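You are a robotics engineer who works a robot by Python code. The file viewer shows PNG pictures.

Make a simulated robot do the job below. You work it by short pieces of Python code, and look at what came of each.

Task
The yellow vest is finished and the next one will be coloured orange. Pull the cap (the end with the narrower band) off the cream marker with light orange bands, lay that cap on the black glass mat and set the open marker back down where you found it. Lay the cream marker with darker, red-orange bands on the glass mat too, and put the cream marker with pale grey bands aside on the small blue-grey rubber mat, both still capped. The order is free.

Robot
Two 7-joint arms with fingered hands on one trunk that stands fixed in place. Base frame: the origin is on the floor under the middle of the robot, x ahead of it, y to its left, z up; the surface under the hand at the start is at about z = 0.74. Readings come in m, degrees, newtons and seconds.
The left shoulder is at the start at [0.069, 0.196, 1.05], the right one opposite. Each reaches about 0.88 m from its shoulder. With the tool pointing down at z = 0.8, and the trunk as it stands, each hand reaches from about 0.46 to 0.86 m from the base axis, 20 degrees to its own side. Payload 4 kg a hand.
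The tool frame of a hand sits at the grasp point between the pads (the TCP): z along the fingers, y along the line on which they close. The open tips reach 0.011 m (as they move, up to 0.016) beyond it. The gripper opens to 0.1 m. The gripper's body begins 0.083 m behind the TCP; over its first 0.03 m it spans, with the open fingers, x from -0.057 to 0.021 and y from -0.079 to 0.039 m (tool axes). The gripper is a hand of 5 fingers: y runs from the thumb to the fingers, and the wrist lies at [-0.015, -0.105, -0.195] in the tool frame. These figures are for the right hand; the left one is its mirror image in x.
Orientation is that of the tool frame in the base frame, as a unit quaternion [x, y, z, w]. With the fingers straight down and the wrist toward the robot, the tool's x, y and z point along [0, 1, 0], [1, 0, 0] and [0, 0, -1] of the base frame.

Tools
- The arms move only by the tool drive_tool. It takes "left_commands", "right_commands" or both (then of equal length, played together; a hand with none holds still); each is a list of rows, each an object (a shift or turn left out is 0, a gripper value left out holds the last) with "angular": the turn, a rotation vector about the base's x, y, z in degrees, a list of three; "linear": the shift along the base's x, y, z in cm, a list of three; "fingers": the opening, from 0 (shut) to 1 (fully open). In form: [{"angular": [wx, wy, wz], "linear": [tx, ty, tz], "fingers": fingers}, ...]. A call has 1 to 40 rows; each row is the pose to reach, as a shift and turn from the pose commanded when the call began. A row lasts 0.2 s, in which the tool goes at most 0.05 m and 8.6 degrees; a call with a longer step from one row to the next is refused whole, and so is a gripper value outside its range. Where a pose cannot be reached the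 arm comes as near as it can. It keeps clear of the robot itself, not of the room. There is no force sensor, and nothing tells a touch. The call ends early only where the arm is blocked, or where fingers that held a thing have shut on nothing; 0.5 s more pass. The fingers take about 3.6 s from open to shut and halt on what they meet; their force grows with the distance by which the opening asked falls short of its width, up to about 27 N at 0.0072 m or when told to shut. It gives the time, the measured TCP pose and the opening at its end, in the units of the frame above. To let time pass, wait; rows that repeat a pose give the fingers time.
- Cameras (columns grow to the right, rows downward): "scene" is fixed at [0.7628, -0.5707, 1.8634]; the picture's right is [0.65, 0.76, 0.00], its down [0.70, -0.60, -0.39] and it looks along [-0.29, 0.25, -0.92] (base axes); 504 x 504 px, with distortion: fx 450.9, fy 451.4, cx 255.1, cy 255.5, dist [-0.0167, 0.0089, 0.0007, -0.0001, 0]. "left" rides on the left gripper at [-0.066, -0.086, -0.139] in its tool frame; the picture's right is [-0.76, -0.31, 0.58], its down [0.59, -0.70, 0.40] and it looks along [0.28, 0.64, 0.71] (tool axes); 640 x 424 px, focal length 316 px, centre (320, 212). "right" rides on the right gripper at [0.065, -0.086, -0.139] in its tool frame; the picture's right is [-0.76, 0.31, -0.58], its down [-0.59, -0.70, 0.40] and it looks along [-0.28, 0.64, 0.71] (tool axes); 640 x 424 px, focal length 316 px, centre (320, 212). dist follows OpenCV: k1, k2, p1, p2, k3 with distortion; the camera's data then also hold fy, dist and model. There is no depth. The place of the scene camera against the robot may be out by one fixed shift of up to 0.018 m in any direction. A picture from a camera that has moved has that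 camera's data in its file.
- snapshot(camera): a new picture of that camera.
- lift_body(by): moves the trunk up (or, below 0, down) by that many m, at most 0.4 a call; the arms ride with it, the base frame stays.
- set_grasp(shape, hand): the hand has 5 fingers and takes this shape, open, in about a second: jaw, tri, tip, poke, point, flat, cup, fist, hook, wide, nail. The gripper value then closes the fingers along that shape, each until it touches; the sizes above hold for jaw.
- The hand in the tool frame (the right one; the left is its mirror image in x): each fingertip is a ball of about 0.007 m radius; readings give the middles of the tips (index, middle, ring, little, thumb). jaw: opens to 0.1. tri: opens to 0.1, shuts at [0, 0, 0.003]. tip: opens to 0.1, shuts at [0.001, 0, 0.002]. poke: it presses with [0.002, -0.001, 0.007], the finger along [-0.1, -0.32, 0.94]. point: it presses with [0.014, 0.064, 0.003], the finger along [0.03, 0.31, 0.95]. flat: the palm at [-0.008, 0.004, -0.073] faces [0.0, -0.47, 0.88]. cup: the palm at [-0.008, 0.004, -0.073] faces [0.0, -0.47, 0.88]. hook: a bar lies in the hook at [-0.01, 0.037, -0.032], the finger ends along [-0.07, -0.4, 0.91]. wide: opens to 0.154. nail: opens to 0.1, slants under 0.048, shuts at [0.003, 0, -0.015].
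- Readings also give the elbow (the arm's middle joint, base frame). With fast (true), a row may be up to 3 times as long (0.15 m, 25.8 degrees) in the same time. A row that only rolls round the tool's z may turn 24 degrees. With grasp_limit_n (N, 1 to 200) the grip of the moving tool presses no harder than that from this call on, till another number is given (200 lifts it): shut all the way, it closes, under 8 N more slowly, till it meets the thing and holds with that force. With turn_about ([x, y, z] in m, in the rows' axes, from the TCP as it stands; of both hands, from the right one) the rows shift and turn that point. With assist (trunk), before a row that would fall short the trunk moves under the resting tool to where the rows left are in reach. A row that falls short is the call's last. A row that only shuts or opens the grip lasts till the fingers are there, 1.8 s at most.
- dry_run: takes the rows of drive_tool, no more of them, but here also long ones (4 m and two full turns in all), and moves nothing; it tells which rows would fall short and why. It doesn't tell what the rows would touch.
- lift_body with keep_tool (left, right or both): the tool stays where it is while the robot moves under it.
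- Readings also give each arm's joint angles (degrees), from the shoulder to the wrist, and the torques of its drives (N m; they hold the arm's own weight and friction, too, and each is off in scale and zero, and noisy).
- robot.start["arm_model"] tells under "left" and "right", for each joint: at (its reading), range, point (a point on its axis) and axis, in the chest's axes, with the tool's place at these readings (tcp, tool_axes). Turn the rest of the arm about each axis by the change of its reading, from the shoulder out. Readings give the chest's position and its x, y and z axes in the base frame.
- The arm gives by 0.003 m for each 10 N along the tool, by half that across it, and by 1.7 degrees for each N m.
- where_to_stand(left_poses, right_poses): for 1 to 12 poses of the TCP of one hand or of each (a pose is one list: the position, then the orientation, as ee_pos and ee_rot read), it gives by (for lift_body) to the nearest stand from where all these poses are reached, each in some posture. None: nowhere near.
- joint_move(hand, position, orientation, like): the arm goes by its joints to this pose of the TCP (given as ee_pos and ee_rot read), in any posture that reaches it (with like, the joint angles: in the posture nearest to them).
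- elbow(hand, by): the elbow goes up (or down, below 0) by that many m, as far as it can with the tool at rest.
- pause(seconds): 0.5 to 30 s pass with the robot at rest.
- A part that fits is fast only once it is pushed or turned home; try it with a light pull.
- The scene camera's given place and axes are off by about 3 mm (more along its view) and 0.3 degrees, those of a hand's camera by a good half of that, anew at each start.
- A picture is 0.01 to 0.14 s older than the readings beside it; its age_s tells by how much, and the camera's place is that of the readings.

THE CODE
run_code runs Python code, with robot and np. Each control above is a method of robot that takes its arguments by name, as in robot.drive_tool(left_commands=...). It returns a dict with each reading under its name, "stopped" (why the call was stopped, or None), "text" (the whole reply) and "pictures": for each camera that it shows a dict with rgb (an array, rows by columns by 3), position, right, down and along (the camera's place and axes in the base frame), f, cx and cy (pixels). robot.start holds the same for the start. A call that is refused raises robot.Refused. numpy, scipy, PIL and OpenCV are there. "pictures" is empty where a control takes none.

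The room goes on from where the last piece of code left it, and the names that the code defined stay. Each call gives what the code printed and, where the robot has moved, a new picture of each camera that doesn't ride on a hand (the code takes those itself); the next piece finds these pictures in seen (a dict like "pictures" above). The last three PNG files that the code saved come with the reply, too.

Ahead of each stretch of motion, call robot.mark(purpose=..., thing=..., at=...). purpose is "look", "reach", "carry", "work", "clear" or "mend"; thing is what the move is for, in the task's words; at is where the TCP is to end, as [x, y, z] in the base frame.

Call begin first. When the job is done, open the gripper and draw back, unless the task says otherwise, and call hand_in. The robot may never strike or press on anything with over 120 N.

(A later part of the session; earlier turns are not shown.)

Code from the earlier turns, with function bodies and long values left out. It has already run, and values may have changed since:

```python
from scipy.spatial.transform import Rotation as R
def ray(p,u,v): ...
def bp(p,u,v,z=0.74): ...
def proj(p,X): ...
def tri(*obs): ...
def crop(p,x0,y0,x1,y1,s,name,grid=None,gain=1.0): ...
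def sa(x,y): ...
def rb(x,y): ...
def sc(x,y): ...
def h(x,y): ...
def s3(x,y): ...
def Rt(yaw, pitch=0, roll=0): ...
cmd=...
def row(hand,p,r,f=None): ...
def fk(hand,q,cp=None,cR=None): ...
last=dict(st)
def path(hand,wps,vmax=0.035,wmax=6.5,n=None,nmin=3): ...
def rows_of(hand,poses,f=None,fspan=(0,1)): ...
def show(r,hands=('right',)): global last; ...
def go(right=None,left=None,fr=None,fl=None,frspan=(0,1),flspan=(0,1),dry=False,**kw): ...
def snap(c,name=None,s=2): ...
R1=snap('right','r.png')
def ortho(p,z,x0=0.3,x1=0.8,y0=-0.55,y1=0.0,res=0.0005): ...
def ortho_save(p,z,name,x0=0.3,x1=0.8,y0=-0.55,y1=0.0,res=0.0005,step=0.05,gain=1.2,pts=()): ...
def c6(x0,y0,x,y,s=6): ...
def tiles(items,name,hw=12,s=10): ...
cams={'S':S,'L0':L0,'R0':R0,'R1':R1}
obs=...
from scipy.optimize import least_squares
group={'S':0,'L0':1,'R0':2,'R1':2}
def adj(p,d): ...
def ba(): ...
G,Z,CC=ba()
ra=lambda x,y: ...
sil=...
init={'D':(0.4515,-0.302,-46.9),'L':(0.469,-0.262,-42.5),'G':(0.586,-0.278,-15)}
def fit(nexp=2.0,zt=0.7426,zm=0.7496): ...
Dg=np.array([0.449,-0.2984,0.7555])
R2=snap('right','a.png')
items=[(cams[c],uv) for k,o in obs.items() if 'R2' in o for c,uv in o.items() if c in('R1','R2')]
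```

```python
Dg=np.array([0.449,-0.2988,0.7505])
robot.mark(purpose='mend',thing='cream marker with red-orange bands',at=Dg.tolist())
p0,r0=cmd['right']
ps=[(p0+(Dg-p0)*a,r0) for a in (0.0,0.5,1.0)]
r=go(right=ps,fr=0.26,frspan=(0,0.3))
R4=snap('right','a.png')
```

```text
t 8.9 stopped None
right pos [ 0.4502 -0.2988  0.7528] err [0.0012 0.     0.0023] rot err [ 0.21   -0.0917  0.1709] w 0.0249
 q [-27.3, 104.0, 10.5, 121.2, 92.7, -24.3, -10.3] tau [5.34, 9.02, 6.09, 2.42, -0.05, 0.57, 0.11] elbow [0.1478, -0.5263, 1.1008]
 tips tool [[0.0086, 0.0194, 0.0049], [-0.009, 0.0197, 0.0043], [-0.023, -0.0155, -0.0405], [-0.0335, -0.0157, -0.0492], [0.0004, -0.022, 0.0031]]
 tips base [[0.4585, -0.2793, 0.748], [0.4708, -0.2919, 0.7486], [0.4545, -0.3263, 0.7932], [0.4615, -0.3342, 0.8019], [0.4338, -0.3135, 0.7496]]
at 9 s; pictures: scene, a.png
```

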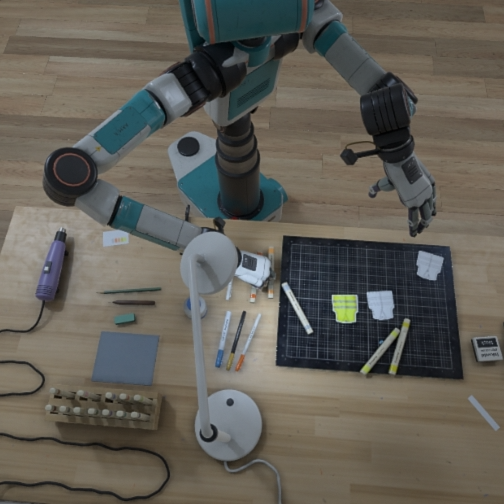

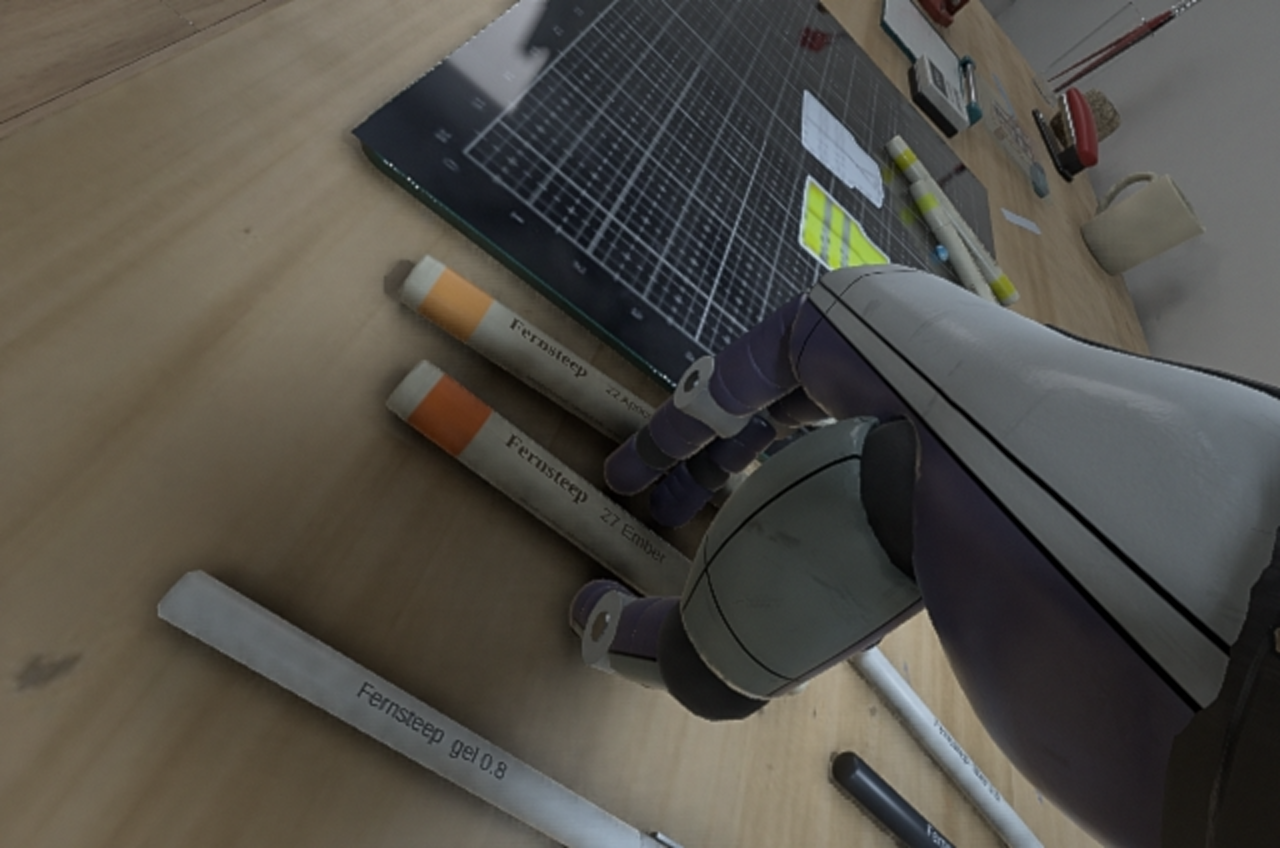

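```python
r=go(right=[cmd['right']],fr=0.0,grasp_limit_n=6)
R5=snap('right','a.png')
crop(R5,260,200,420,370,6,'b.png',20,2.2)
```

```text
t 10.4 stopped None
right pos [ 0.4502 -0.299   0.7525] err [ 0.0012 -0.0002  0.002 ] rot err [-0.105   0.0459  0.1709] w 0.01
 q [-27.4, 104.1, 10.6, 121.2, 92.9, -24.3, -10.4] tau [5.23, 8.67, 7.01, 1.58, -0.06, 0.73, 0.17] elbow [0.1478, -0.526, 1.1043]
 tips tool [[0.0074, 0.0107, 0.0027], [-0.0081, 0.0107, 0.0041], [-0.024, -0.0186, -0.0447], [-0.0323, -0.017, -0.0544], [0.0, -0.0161, 0.0026]]
 tips base [[0.453, -0.2863, 0.7498], [0.4635, -0.2976, 0.7484], [0.453, -0.3292, 0.7973], [0.4598, -0.3341, 0.807], [0.4384, -0.31, 0.7499]]
at 10 s; pictures: scene, a.png, b.png
```

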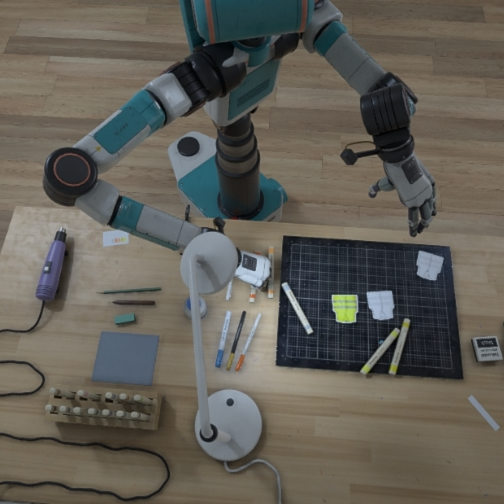

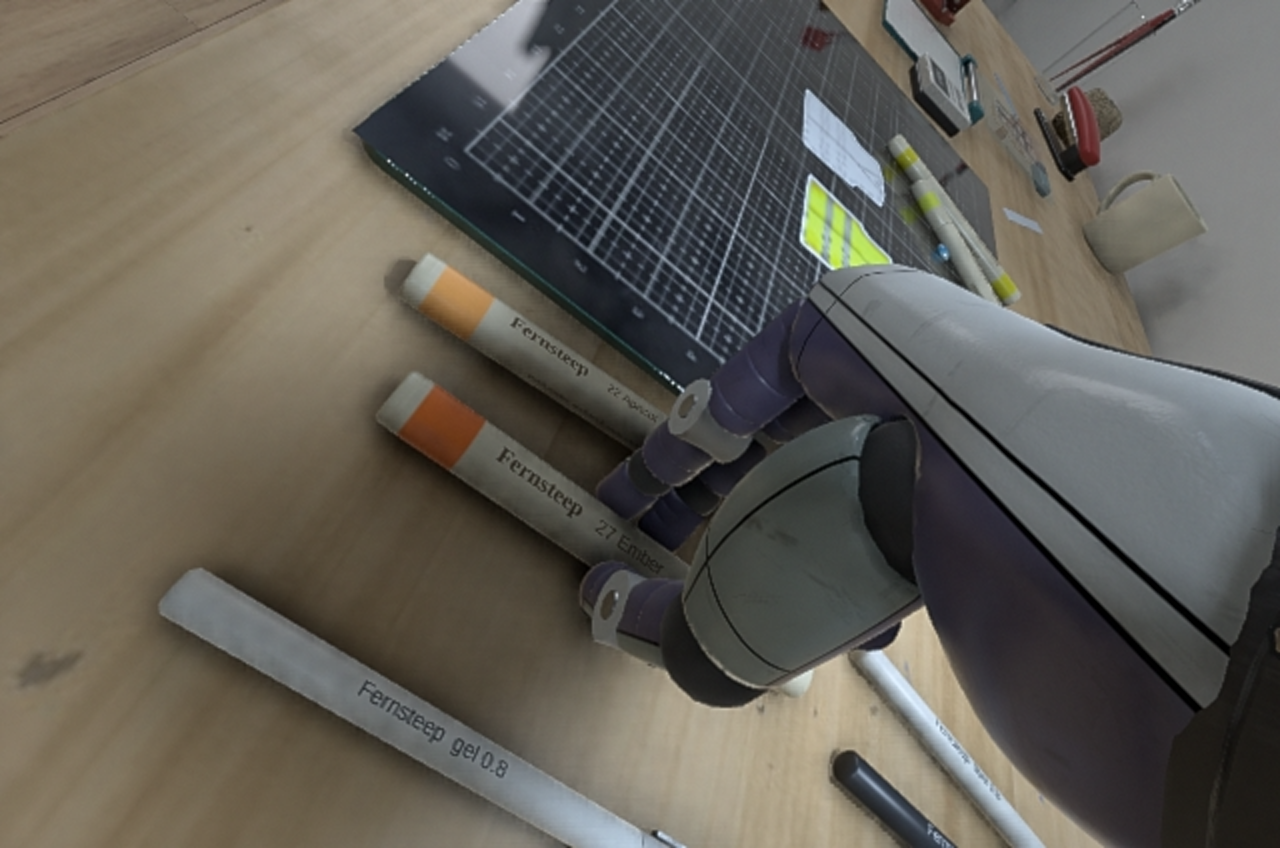

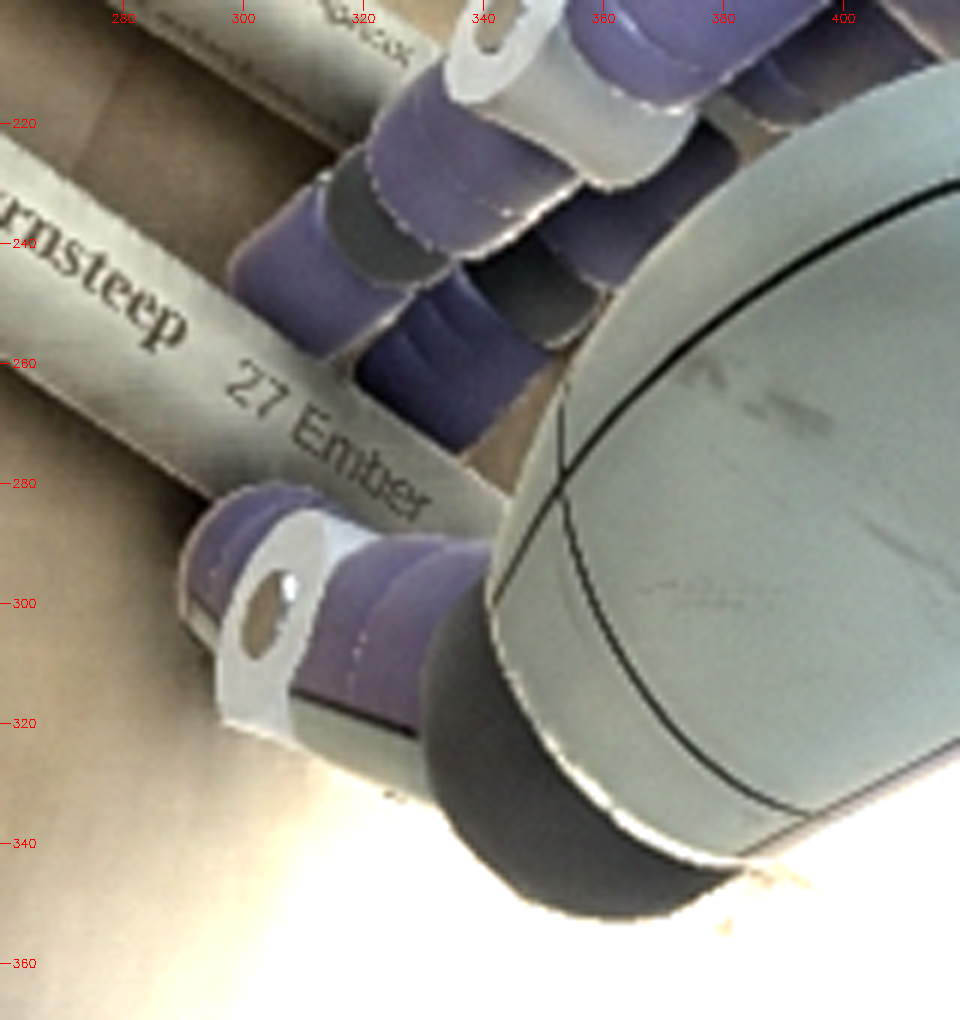

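```python
Dp=np.array([0.551,-0.143,0.7585])
robot.mark(purpose='carry',thing='cream marker with red-orange bands',at=Dp.tolist())
p0,r0=cmd['right']
ps=[(p0+[0,0,a],r0) for a in (0.006,0.014,0.024,0.034)]
r=go(right=ps)
R6=snap('right','a.png')
```

```text
t 11.6 stopped None
right pos [ 0.4483 -0.2969  0.784 ] err [-0.0007  0.0019 -0.0005] rot err [ 0.105  -0.0459  0.0659] w 0.0085
 q [-17.7, 100.5, 8.4, 123.0, 94.7, -32.1, -11.1] tau [5.73, 12.01, 8.46, 2.15, 0.1, 0.93, 0.21] elbow [0.1277, -0.5324, 1.0945]
 tips tool [[0.0092, 0.0087, 0.0028], [-0.0081, 0.0107, 0.0041], [-0.0235, -0.0188, -0.054], [-0.0315, -0.0166, -0.0623], [0.0, -0.0161, 0.0026]]
 tips base [[0.4484, -0.2842, 0.7812], [0.4617, -0.2956, 0.7799], [0.4505, -0.327, 0.8379], [0.4575, -0.3314, 0.8462], [0.4365, -0.3078, 0.7814]]
at 12 s; pictures: scene, a.png
```

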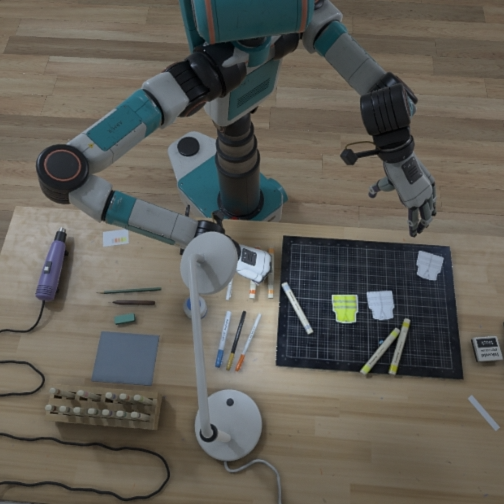

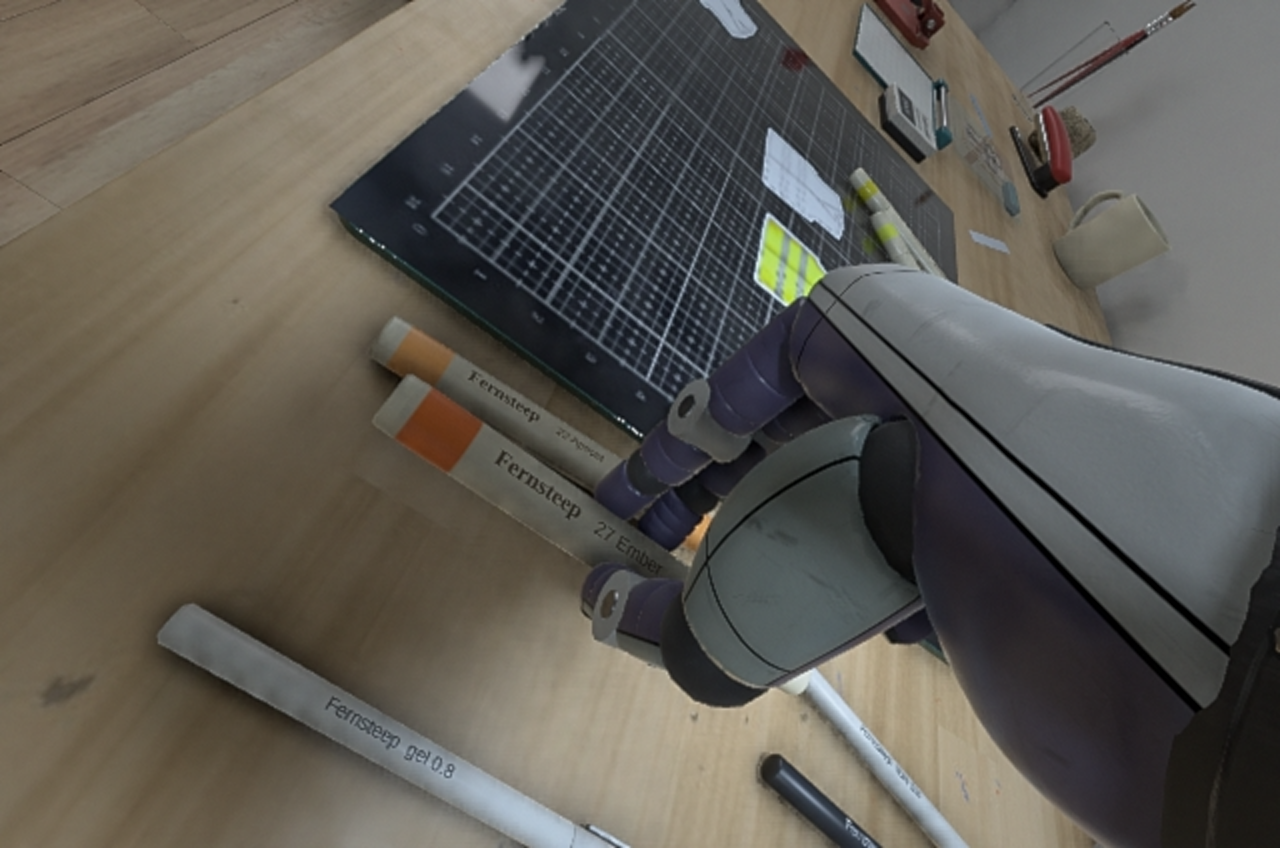

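```python
ps=path('right',[([0.50,-0.22,0.80],Rt(24)),([0.549,-0.146,0.779],Rt(6))],vmax=0.028)
ps=ps[:-1]+[(np.array([0.5505,-0.144,0.776]),Rt(5.3)),(np.array([0.551,-0.143,0.767]),Rt(5)),(np.array([0.551,-0.143,0.761]),Rt(5)),(Dp,Rt(5))]
r=go(right=ps)
R7=snap('right','a.png')
```

```text
t 14.0 stopped None
right pos [ 0.5508 -0.1428  0.7604] err [-0.0002  0.0002  0.0019] rot err [ 0.3308 -0.1477  0.2677] w 0.0085
 q [-59.4, 138.3, 45.8, 118.5, 44.3, -49.4, 94.3] tau [10.8, 1.87, 7.57, 1.28, -0.46, 0.32, 0.12] elbow [0.3299, -0.4087, 1.1261]
 tips tool [[0.0092, 0.0087, 0.0028], [-0.0092, 0.0091, 0.004], [-0.0235, -0.0188, -0.054], [-0.0315, -0.0166, -0.0623], [0.0, -0.0161, 0.0026]]
 tips base [[0.5586, -0.1328, 0.7577], [0.5607, -0.1511, 0.7564], [0.5341, -0.1682, 0.8142], [0.537, -0.1761, 0.8225], [0.5348, -0.1443, 0.7578]]
at 14 s; pictures: scene, a.png
```

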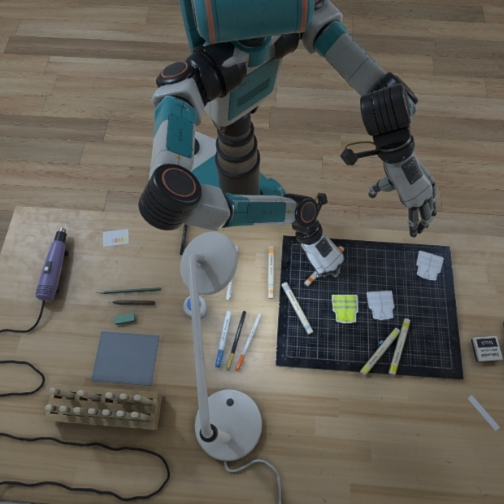

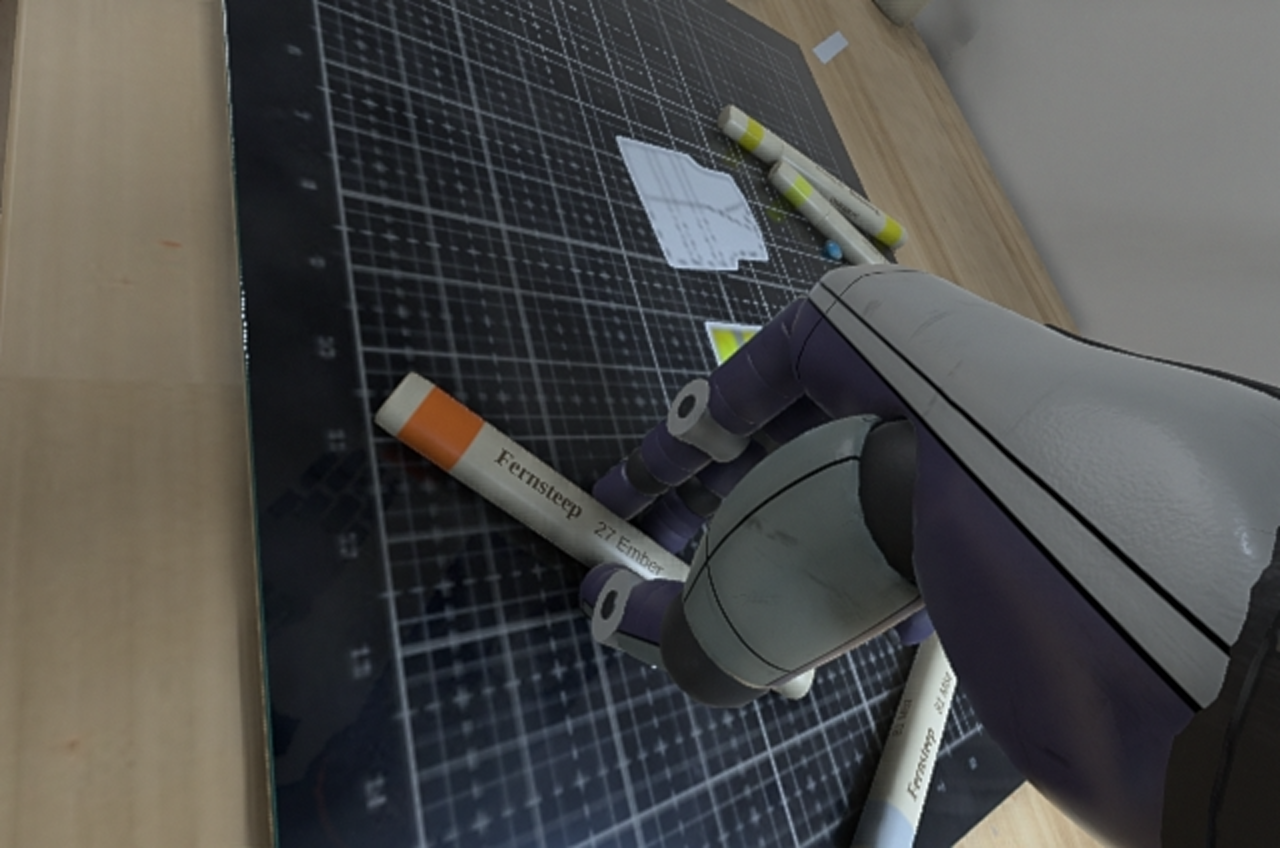

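```python
LAMP=np.array([0.49,-0.44,1.14])
def segd(a,b,p):
    t=np.clip((p-a)@(b-a)/((b-a)@(b-a)),0,1);return np.linalg.norm(a+t*(b-a)-p)
def elbows(p,r,zs=(0.95,1.0,1.05,1.1,1.15)):
    Sh=np.array([0.0688,-0.1947,1.0493]);W=np.array(p)+r.apply([-0.015,-0.105,-0.195])
    a,b=0.345,0.319;d=np.linalg.norm(W-Sh);u=(W-Sh)/d;x=(a*a-b*b+d*d)/(2*d);rr=np.sqrt(max(a*a-x*x,0))
    e1=np.cross(u,[0,0,1]);e1/=np.linalg.norm(e1);e2=np.cross(e1,u);out=[]
    for z in zs:
        s=np.clip((z-(Sh+x*u)[2])/(rr*e2[2]),-1,1);E=Sh+x*u+rr*(s*e2+np.sqrt(1-s*s)*e1)
        out.append((np.round(E,2).tolist(),round(float(segd(E,W,LAMP)-0.11),3)))
    return np.round(W,3),out
Lax=np.array([np.cos(np.radians(-41.9)),np.sin(np.radians(-41.9)),0]);Ln=np.array([-Lax[1],Lax[0],0])
Lnear=np.array([0.4125,-0.2109,0])
Lg=Lnear+0.036*Lax+[0,0,0.7515]
print(Lg)
for p,rr in [(Lg,Rt(48)),([0.46,-0.16,0.82],Rt(100)),([0.585,-0.277,0.76],Rt(75)),([0.585,-0.277,0.80],Rt(75))]: print(elbows(p,rr))
robot.mark(purpose='clear',thing='cream marker with red-orange bands',at=[0.545,-0.148,0.79])
p0,r0=cmd['right']
r=go(right=[(p0+[0,0,0.002],r0)]*2,fr=0.26,frspan=(0,0.5))
robot.mark(purpose='reach',thing='cream marker with light orange bands',at=Lg.tolist())
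ps=path('right',[(p0+[-0.001,-0.0005,0.028],r0),([0.49,-0.19,0.805],Rt(28)),(Lg+[0,0,0.028]-0.002*Ln,Rt(48.1))],vmax=0.025)
r=go(right=ps,fr=0.225,frspan=(0.5,0.6))
R8=snap('right','a.png')
```

```text
[ 0.4393 -0.2349  0.7515]
(array([ 0.38 , -0.323,  0.946]), [([0.13, -0.52, 0.95], 0.141), ([0.14, -0.53, 1.0], 0.14), ([0.16, -0.53, 1.05], 0.134), ([0.18, -0.52, 1.1], 0.123), ([0.21, -0.5, 1.15], 0.107)])
(array([ 0.493, -0.261,  1.015]), [([0.26, -0.47, 0.95], 0.088), ([0.26, -0.48, 1.0], 0.074), ([0.26, -0.48, 1.05], 0.059), ([0.27, -0.47, 1.1], 0.045), ([0.28, -0.45, 1.15], 0.037)])
(array([ 0.572, -0.382,  0.955]), [([0.26, -0.46, 0.95], 0.08), ([0.27, -0.47, 1.0], 0.063), ([0.28, -0.47, 1.05], 0.042), ([0.3, -0.45, 1.1], 0.018), ([0.32, -0.41, 1.15], -0.005)])
(array([ 0.572, -0.382,  0.995]), [([0.27, -0.46, 0.95], 0.051), ([0.27, -0.47, 1.0], 0.037), ([0.27, -0.47, 1.05], 0.02), ([0.28, -0.46, 1.1], 0.001), ([0.3, -0.43, 1.15], -0.018)])
t 14.9 stopped None
right pos [ 0.5512 -0.1427  0.7607] err [0.0002 0.0003 0.0002] rot err [ 0.331  -0.1478  0.3524] w 0.0141
 q [-59.3, 138.4, 45.8, 118.5, 44.5, -49.3, 94.1] tau [12.85, 1.06, 7.85, 0.86, -0.55, 0.23, 0.14] elbow [0.3266, -0.4082, 1.1276]
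 tips tool [[0.0093, 0.0108, 0.003], [-0.0091, 0.0126, 0.0032], [-0.0235, -0.0198, -0.0537], [-0.0317, -0.0174, -0.0628], [-0.0003, -0.0184, 0.0032]]
 tips base [[0.5611, -0.1324, 0.7578], [0.5646, -0.1506, 0.7575], [0.5335, -0.1683, 0.8142], [0.5367, -0.1762, 0.8233], [0.5329, -0.1447, 0.7574]]
t 17.8 stopped None
right pos [ 0.4393 -0.2362  0.7798] err [0.0013 0.0002 0.0003] rot err [-0.041  -0.107  -0.0434] w 0.0224
 q [-26.7, 119.1, 8.6, 128.2, 87.1, -14.7, 4.9] tau [7.7, 8.75, 7.86, 0.92, -0.11, 0.78, 0.23] elbow [0.1934, -0.4941, 1.1706]
 tips tool [[0.0092, 0.018, 0.004], [-0.0083, 0.0179, 0.0041], [-0.0236, -0.0178, -0.0411], [-0.032, -0.0158, -0.0494], [-0.0003, -0.0184, 0.0032]]
 tips base [[0.4445, -0.2167, 0.7758], [0.4574, -0.2284, 0.7757], [0.4449, -0.2652, 0.8209], [0.4524, -0.2693, 0.8292], [0.4272, -0.2501, 0.7766]]
at 18 s; pictures: scene, a.png
```

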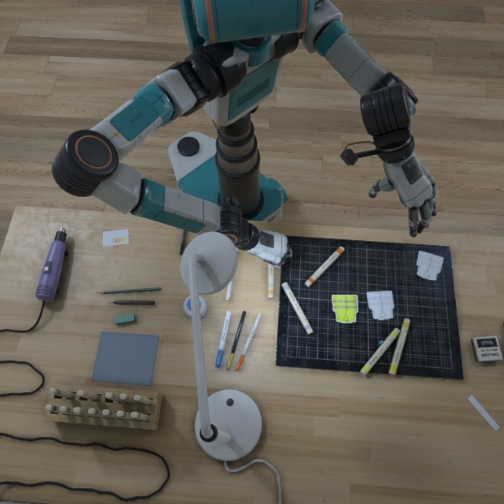

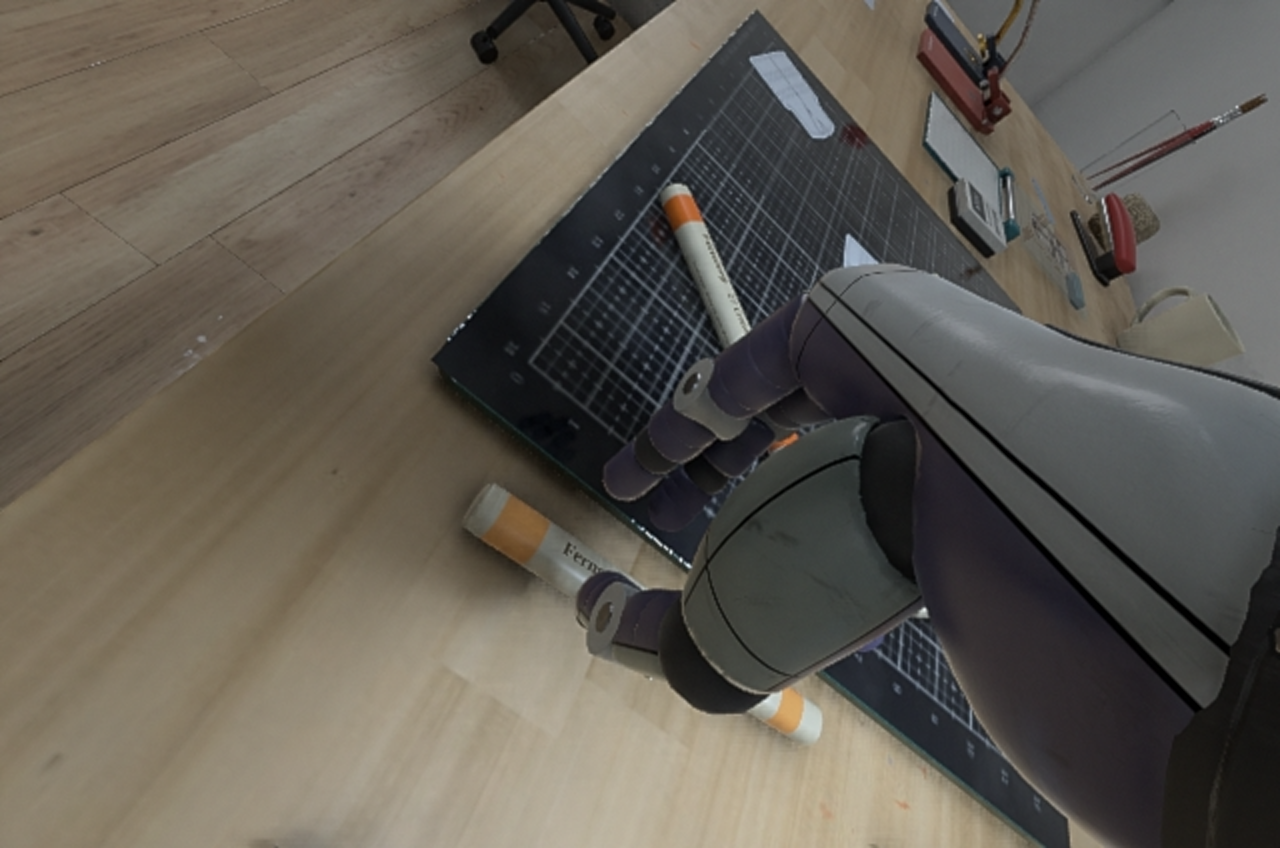

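```python
A=lambda p,g=2:adj(p,G[g])
p=np.array(last['right_ee_pos']);q=R.from_quat(last['right_ee_rot']);tips=p+q.apply(last['right_fingertips'])
ortho_save(A(R8),0.748,'a.png',0.38,0.55,-0.34,-0.14,0.0002,step=0.02,gain=1.4,pts=tips[[0,1,4]])
ortho_save(A(R5),0.748,'b.png',0.38,0.55,-0.38,-0.18,0.0002,step=0.02,gain=2.0,pts=[[0.453, -0.2863],[0.4635, -0.2976],[0.4384, -0.31]])
crop(R8,220,220,330,320,9,'c.png',20,1.6)
```

```text
at 18 s; pictures: a.png, b.png, c.png
```

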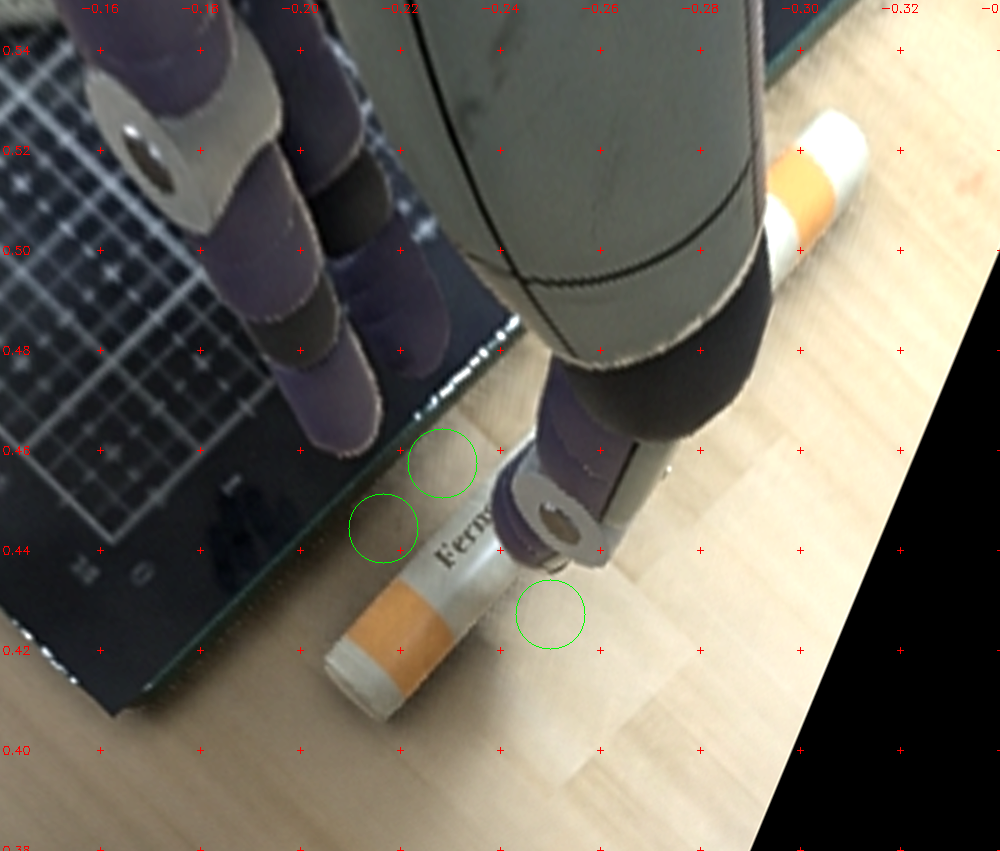

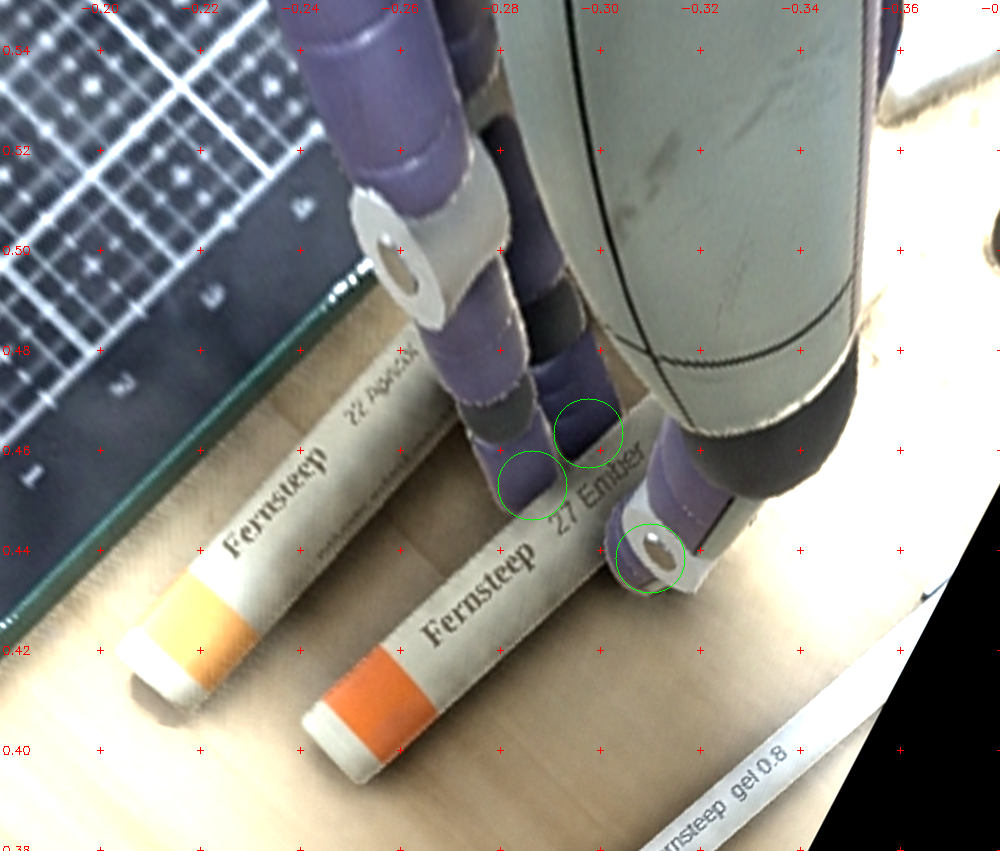

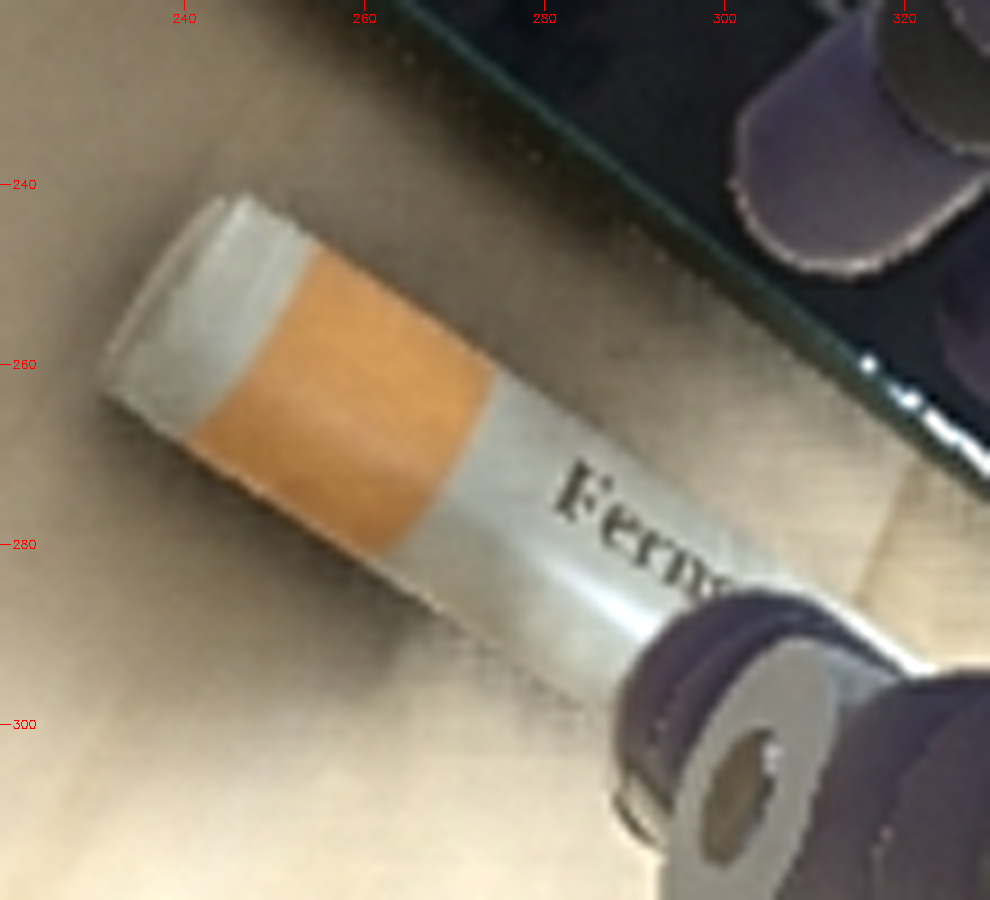

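```python
r=robot.elbow(hand='right',by=-0.15); show(r)
pm=np.array(r['right_ee_pos']);e=pm-cmd['right'][0]
Lg2=Lg-0.0015*Ln; Lg2[2]=0.751
r=go(right=path('right',[(Lg2,Rt(48.1,-2))],vmax=0.009))
R9=snap('right','a.png')
```

```text
t 19.7 stopped None
right pos [ 0.439  -0.2364  0.7793] err [ 0.001   0.     -0.0002] rot err [-0.041  -0.107  -0.0434] w 0.0224
 q [-66.6, 99.1, 60.3, 128.3, 81.7, -39.0, -0.2] tau [7.59, 2.72, 8.17, 2.71, 0.02, 0.93, 0.18] elbow [0.1493, -0.5325, 1.0568]
 tips tool [[0.0092, 0.018, 0.004], [-0.0083, 0.0179, 0.0041], [-0.0236, -0.0178, -0.0411], [-0.032, -0.0158, -0.0494], [-0.0003, -0.0184, 0.0032]]
 tips base [[0.4442, -0.2169, 0.7753], [0.4571, -0.2286, 0.7752], [0.4446, -0.2654, 0.8204], [0.4521, -0.2695, 0.8287], [0.4269, -0.2503, 0.7761]]
t 20.8 stopped None
right pos [ 0.439  -0.2339  0.7525] err [0.0007 0.0022 0.0015] rot err [ 0.1944 -0.0417 -0.1898] w 0.0228
 q [-62.9, 100.3, 50.1, 127.0, 78.5, -31.0, 0.2] tau [5.21, 2.8, 6.79, 2.74, 0.06, 0.57, 0.13] elbow [0.1539, -0.5316, 1.0545]
 tips tool [[0.0092, 0.018, 0.004], [-0.0083, 0.0179, 0.0041], [-0.0236, -0.0178, -0.0411], [-0.032, -0.0158, -0.0494], [-0.0003, -0.0184, 0.0032]]
 tips base [[0.4443, -0.2143, 0.7492], [0.4572, -0.2261, 0.7491], [0.4436, -0.2641, 0.7929], [0.451, -0.2685, 0.8012], [0.427, -0.2477, 0.7486]]
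at 21 s; pictures: scene, a.png
```

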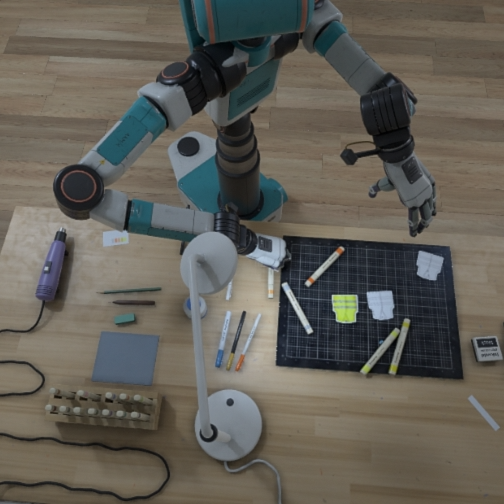

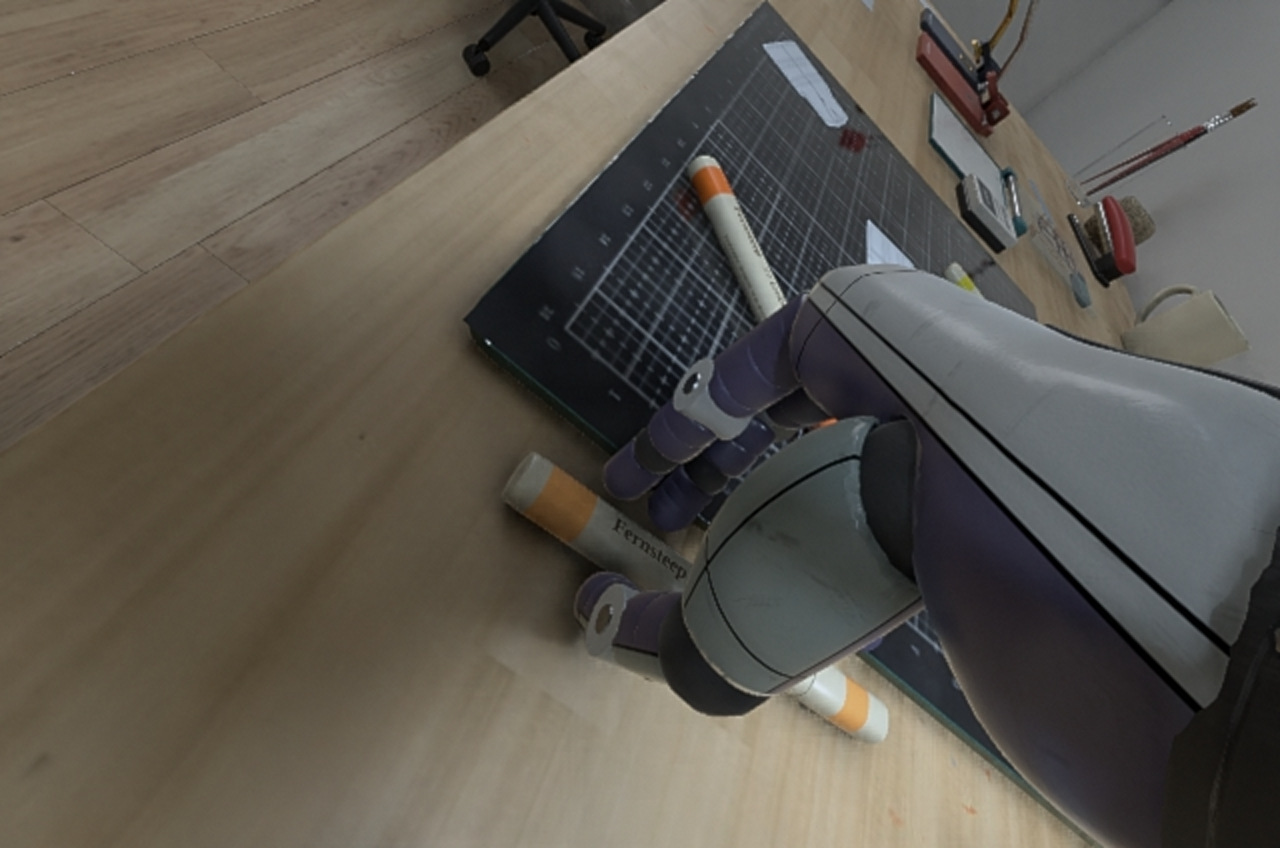

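```python
r=go(right=[cmd['right']],fr=0.0,grasp_limit_n=7)
R10=snap('right','a.png')
```

```text
t 22.7 stopped None
right pos [ 0.439  -0.234   0.7522] err [0.0007 0.0021 0.0012] rot err [ 0.1944 -0.0417 -0.1898] w 0.0116
 q [-62.9, 100.3, 50.1, 127.0, 78.5, -31.1, 0.2] tau [5.76, 2.64, 7.13, 3.01, -0.12, 0.84, 0.16] elbow [0.1539, -0.5316, 1.0545]
 tips tool [[0.0074, 0.0116, 0.0023], [-0.0079, 0.0124, 0.0029], [-0.0242, -0.0189, -0.0451], [-0.0317, -0.0168, -0.0552], [0.0, -0.0139, 0.0029]]
 tips base [[0.4413, -0.2204, 0.7504], [0.4532, -0.23, 0.7498], [0.4432, -0.2656, 0.7965], [0.4499, -0.2693, 0.8067], [0.4298, -0.2442, 0.7488]]
at 23 s; pictures: scene, a.png
```

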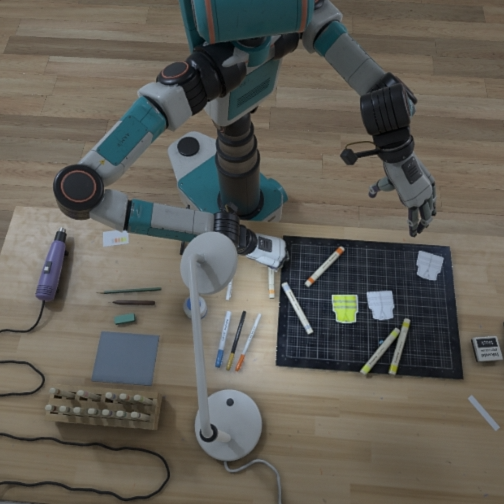

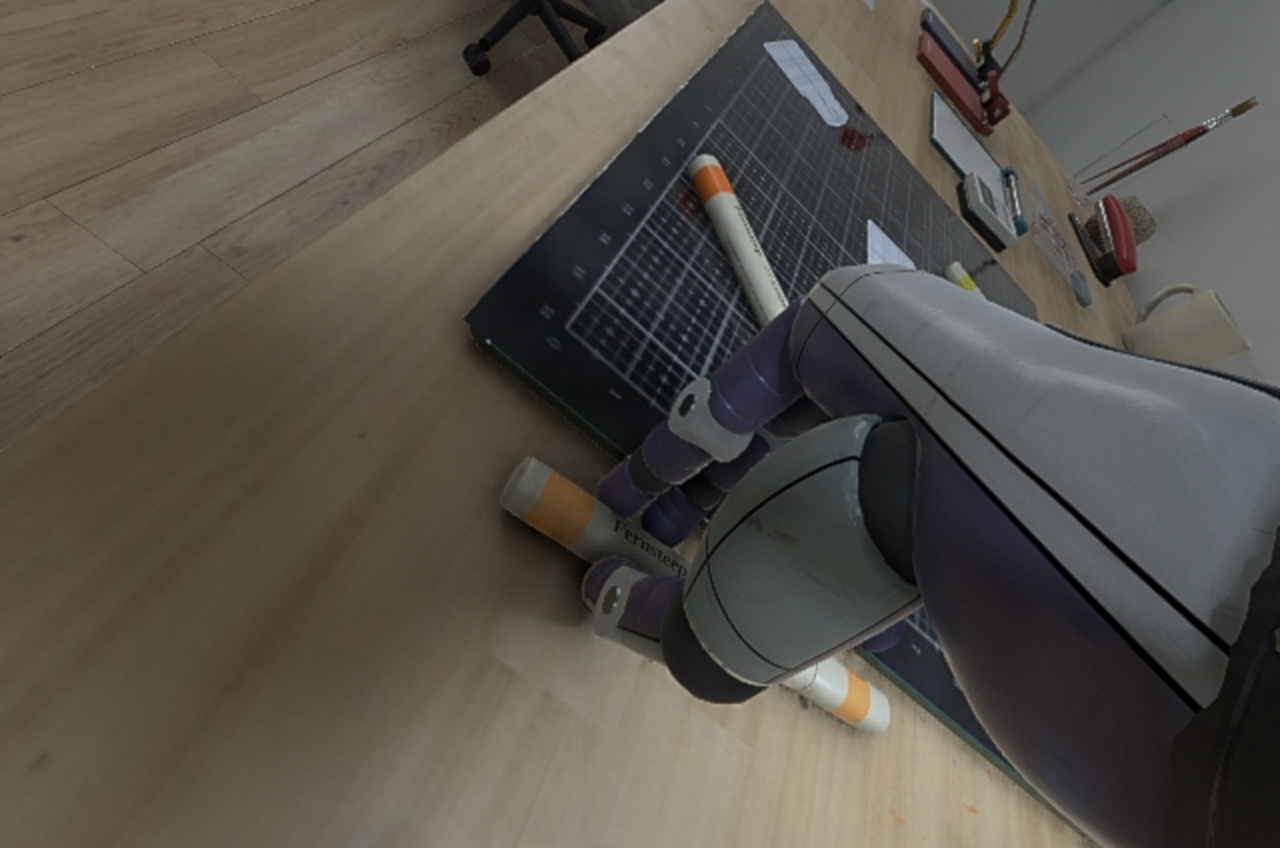

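```python
r=go(right=[cmd['right']],fr=0.0,grasp_limit_n=14)
R11=snap('right','a.png')
crop(R10,240,200,460,380,5,'b.png',20,2.0);crop(R11,240,200,460,380,5,'c.png',20,2.0)
```

```text
t 23.4 stopped None
right pos [ 0.439  -0.2338  0.7523] err [0.0007 0.0023 0.0013] rot err [ 0.1944 -0.0417 -0.1898] w 0.0103
 q [-62.9, 100.3, 50.1, 127.0, 78.5, -31.0, 0.2] tau [5.89, 2.18, 6.88, 2.39, -0.08, 0.56, 0.18] elbow [0.1539, -0.5262, 1.0562]
 tips tool [[0.008, 0.0104, 0.003], [-0.0091, 0.0106, 0.0028], [-0.0226, -0.0197, -0.0515], [-0.0321, -0.0162, -0.0607], [0.0, -0.0139, 0.0029]]
 tips base [[0.4401, -0.2206, 0.7497], [0.4529, -0.232, 0.7499], [0.4413, -0.2651, 0.803], [0.4505, -0.2691, 0.8123], [0.4298, -0.244, 0.7489]]
at 23 s; pictures: scene, a.png, b.png, c.png
```

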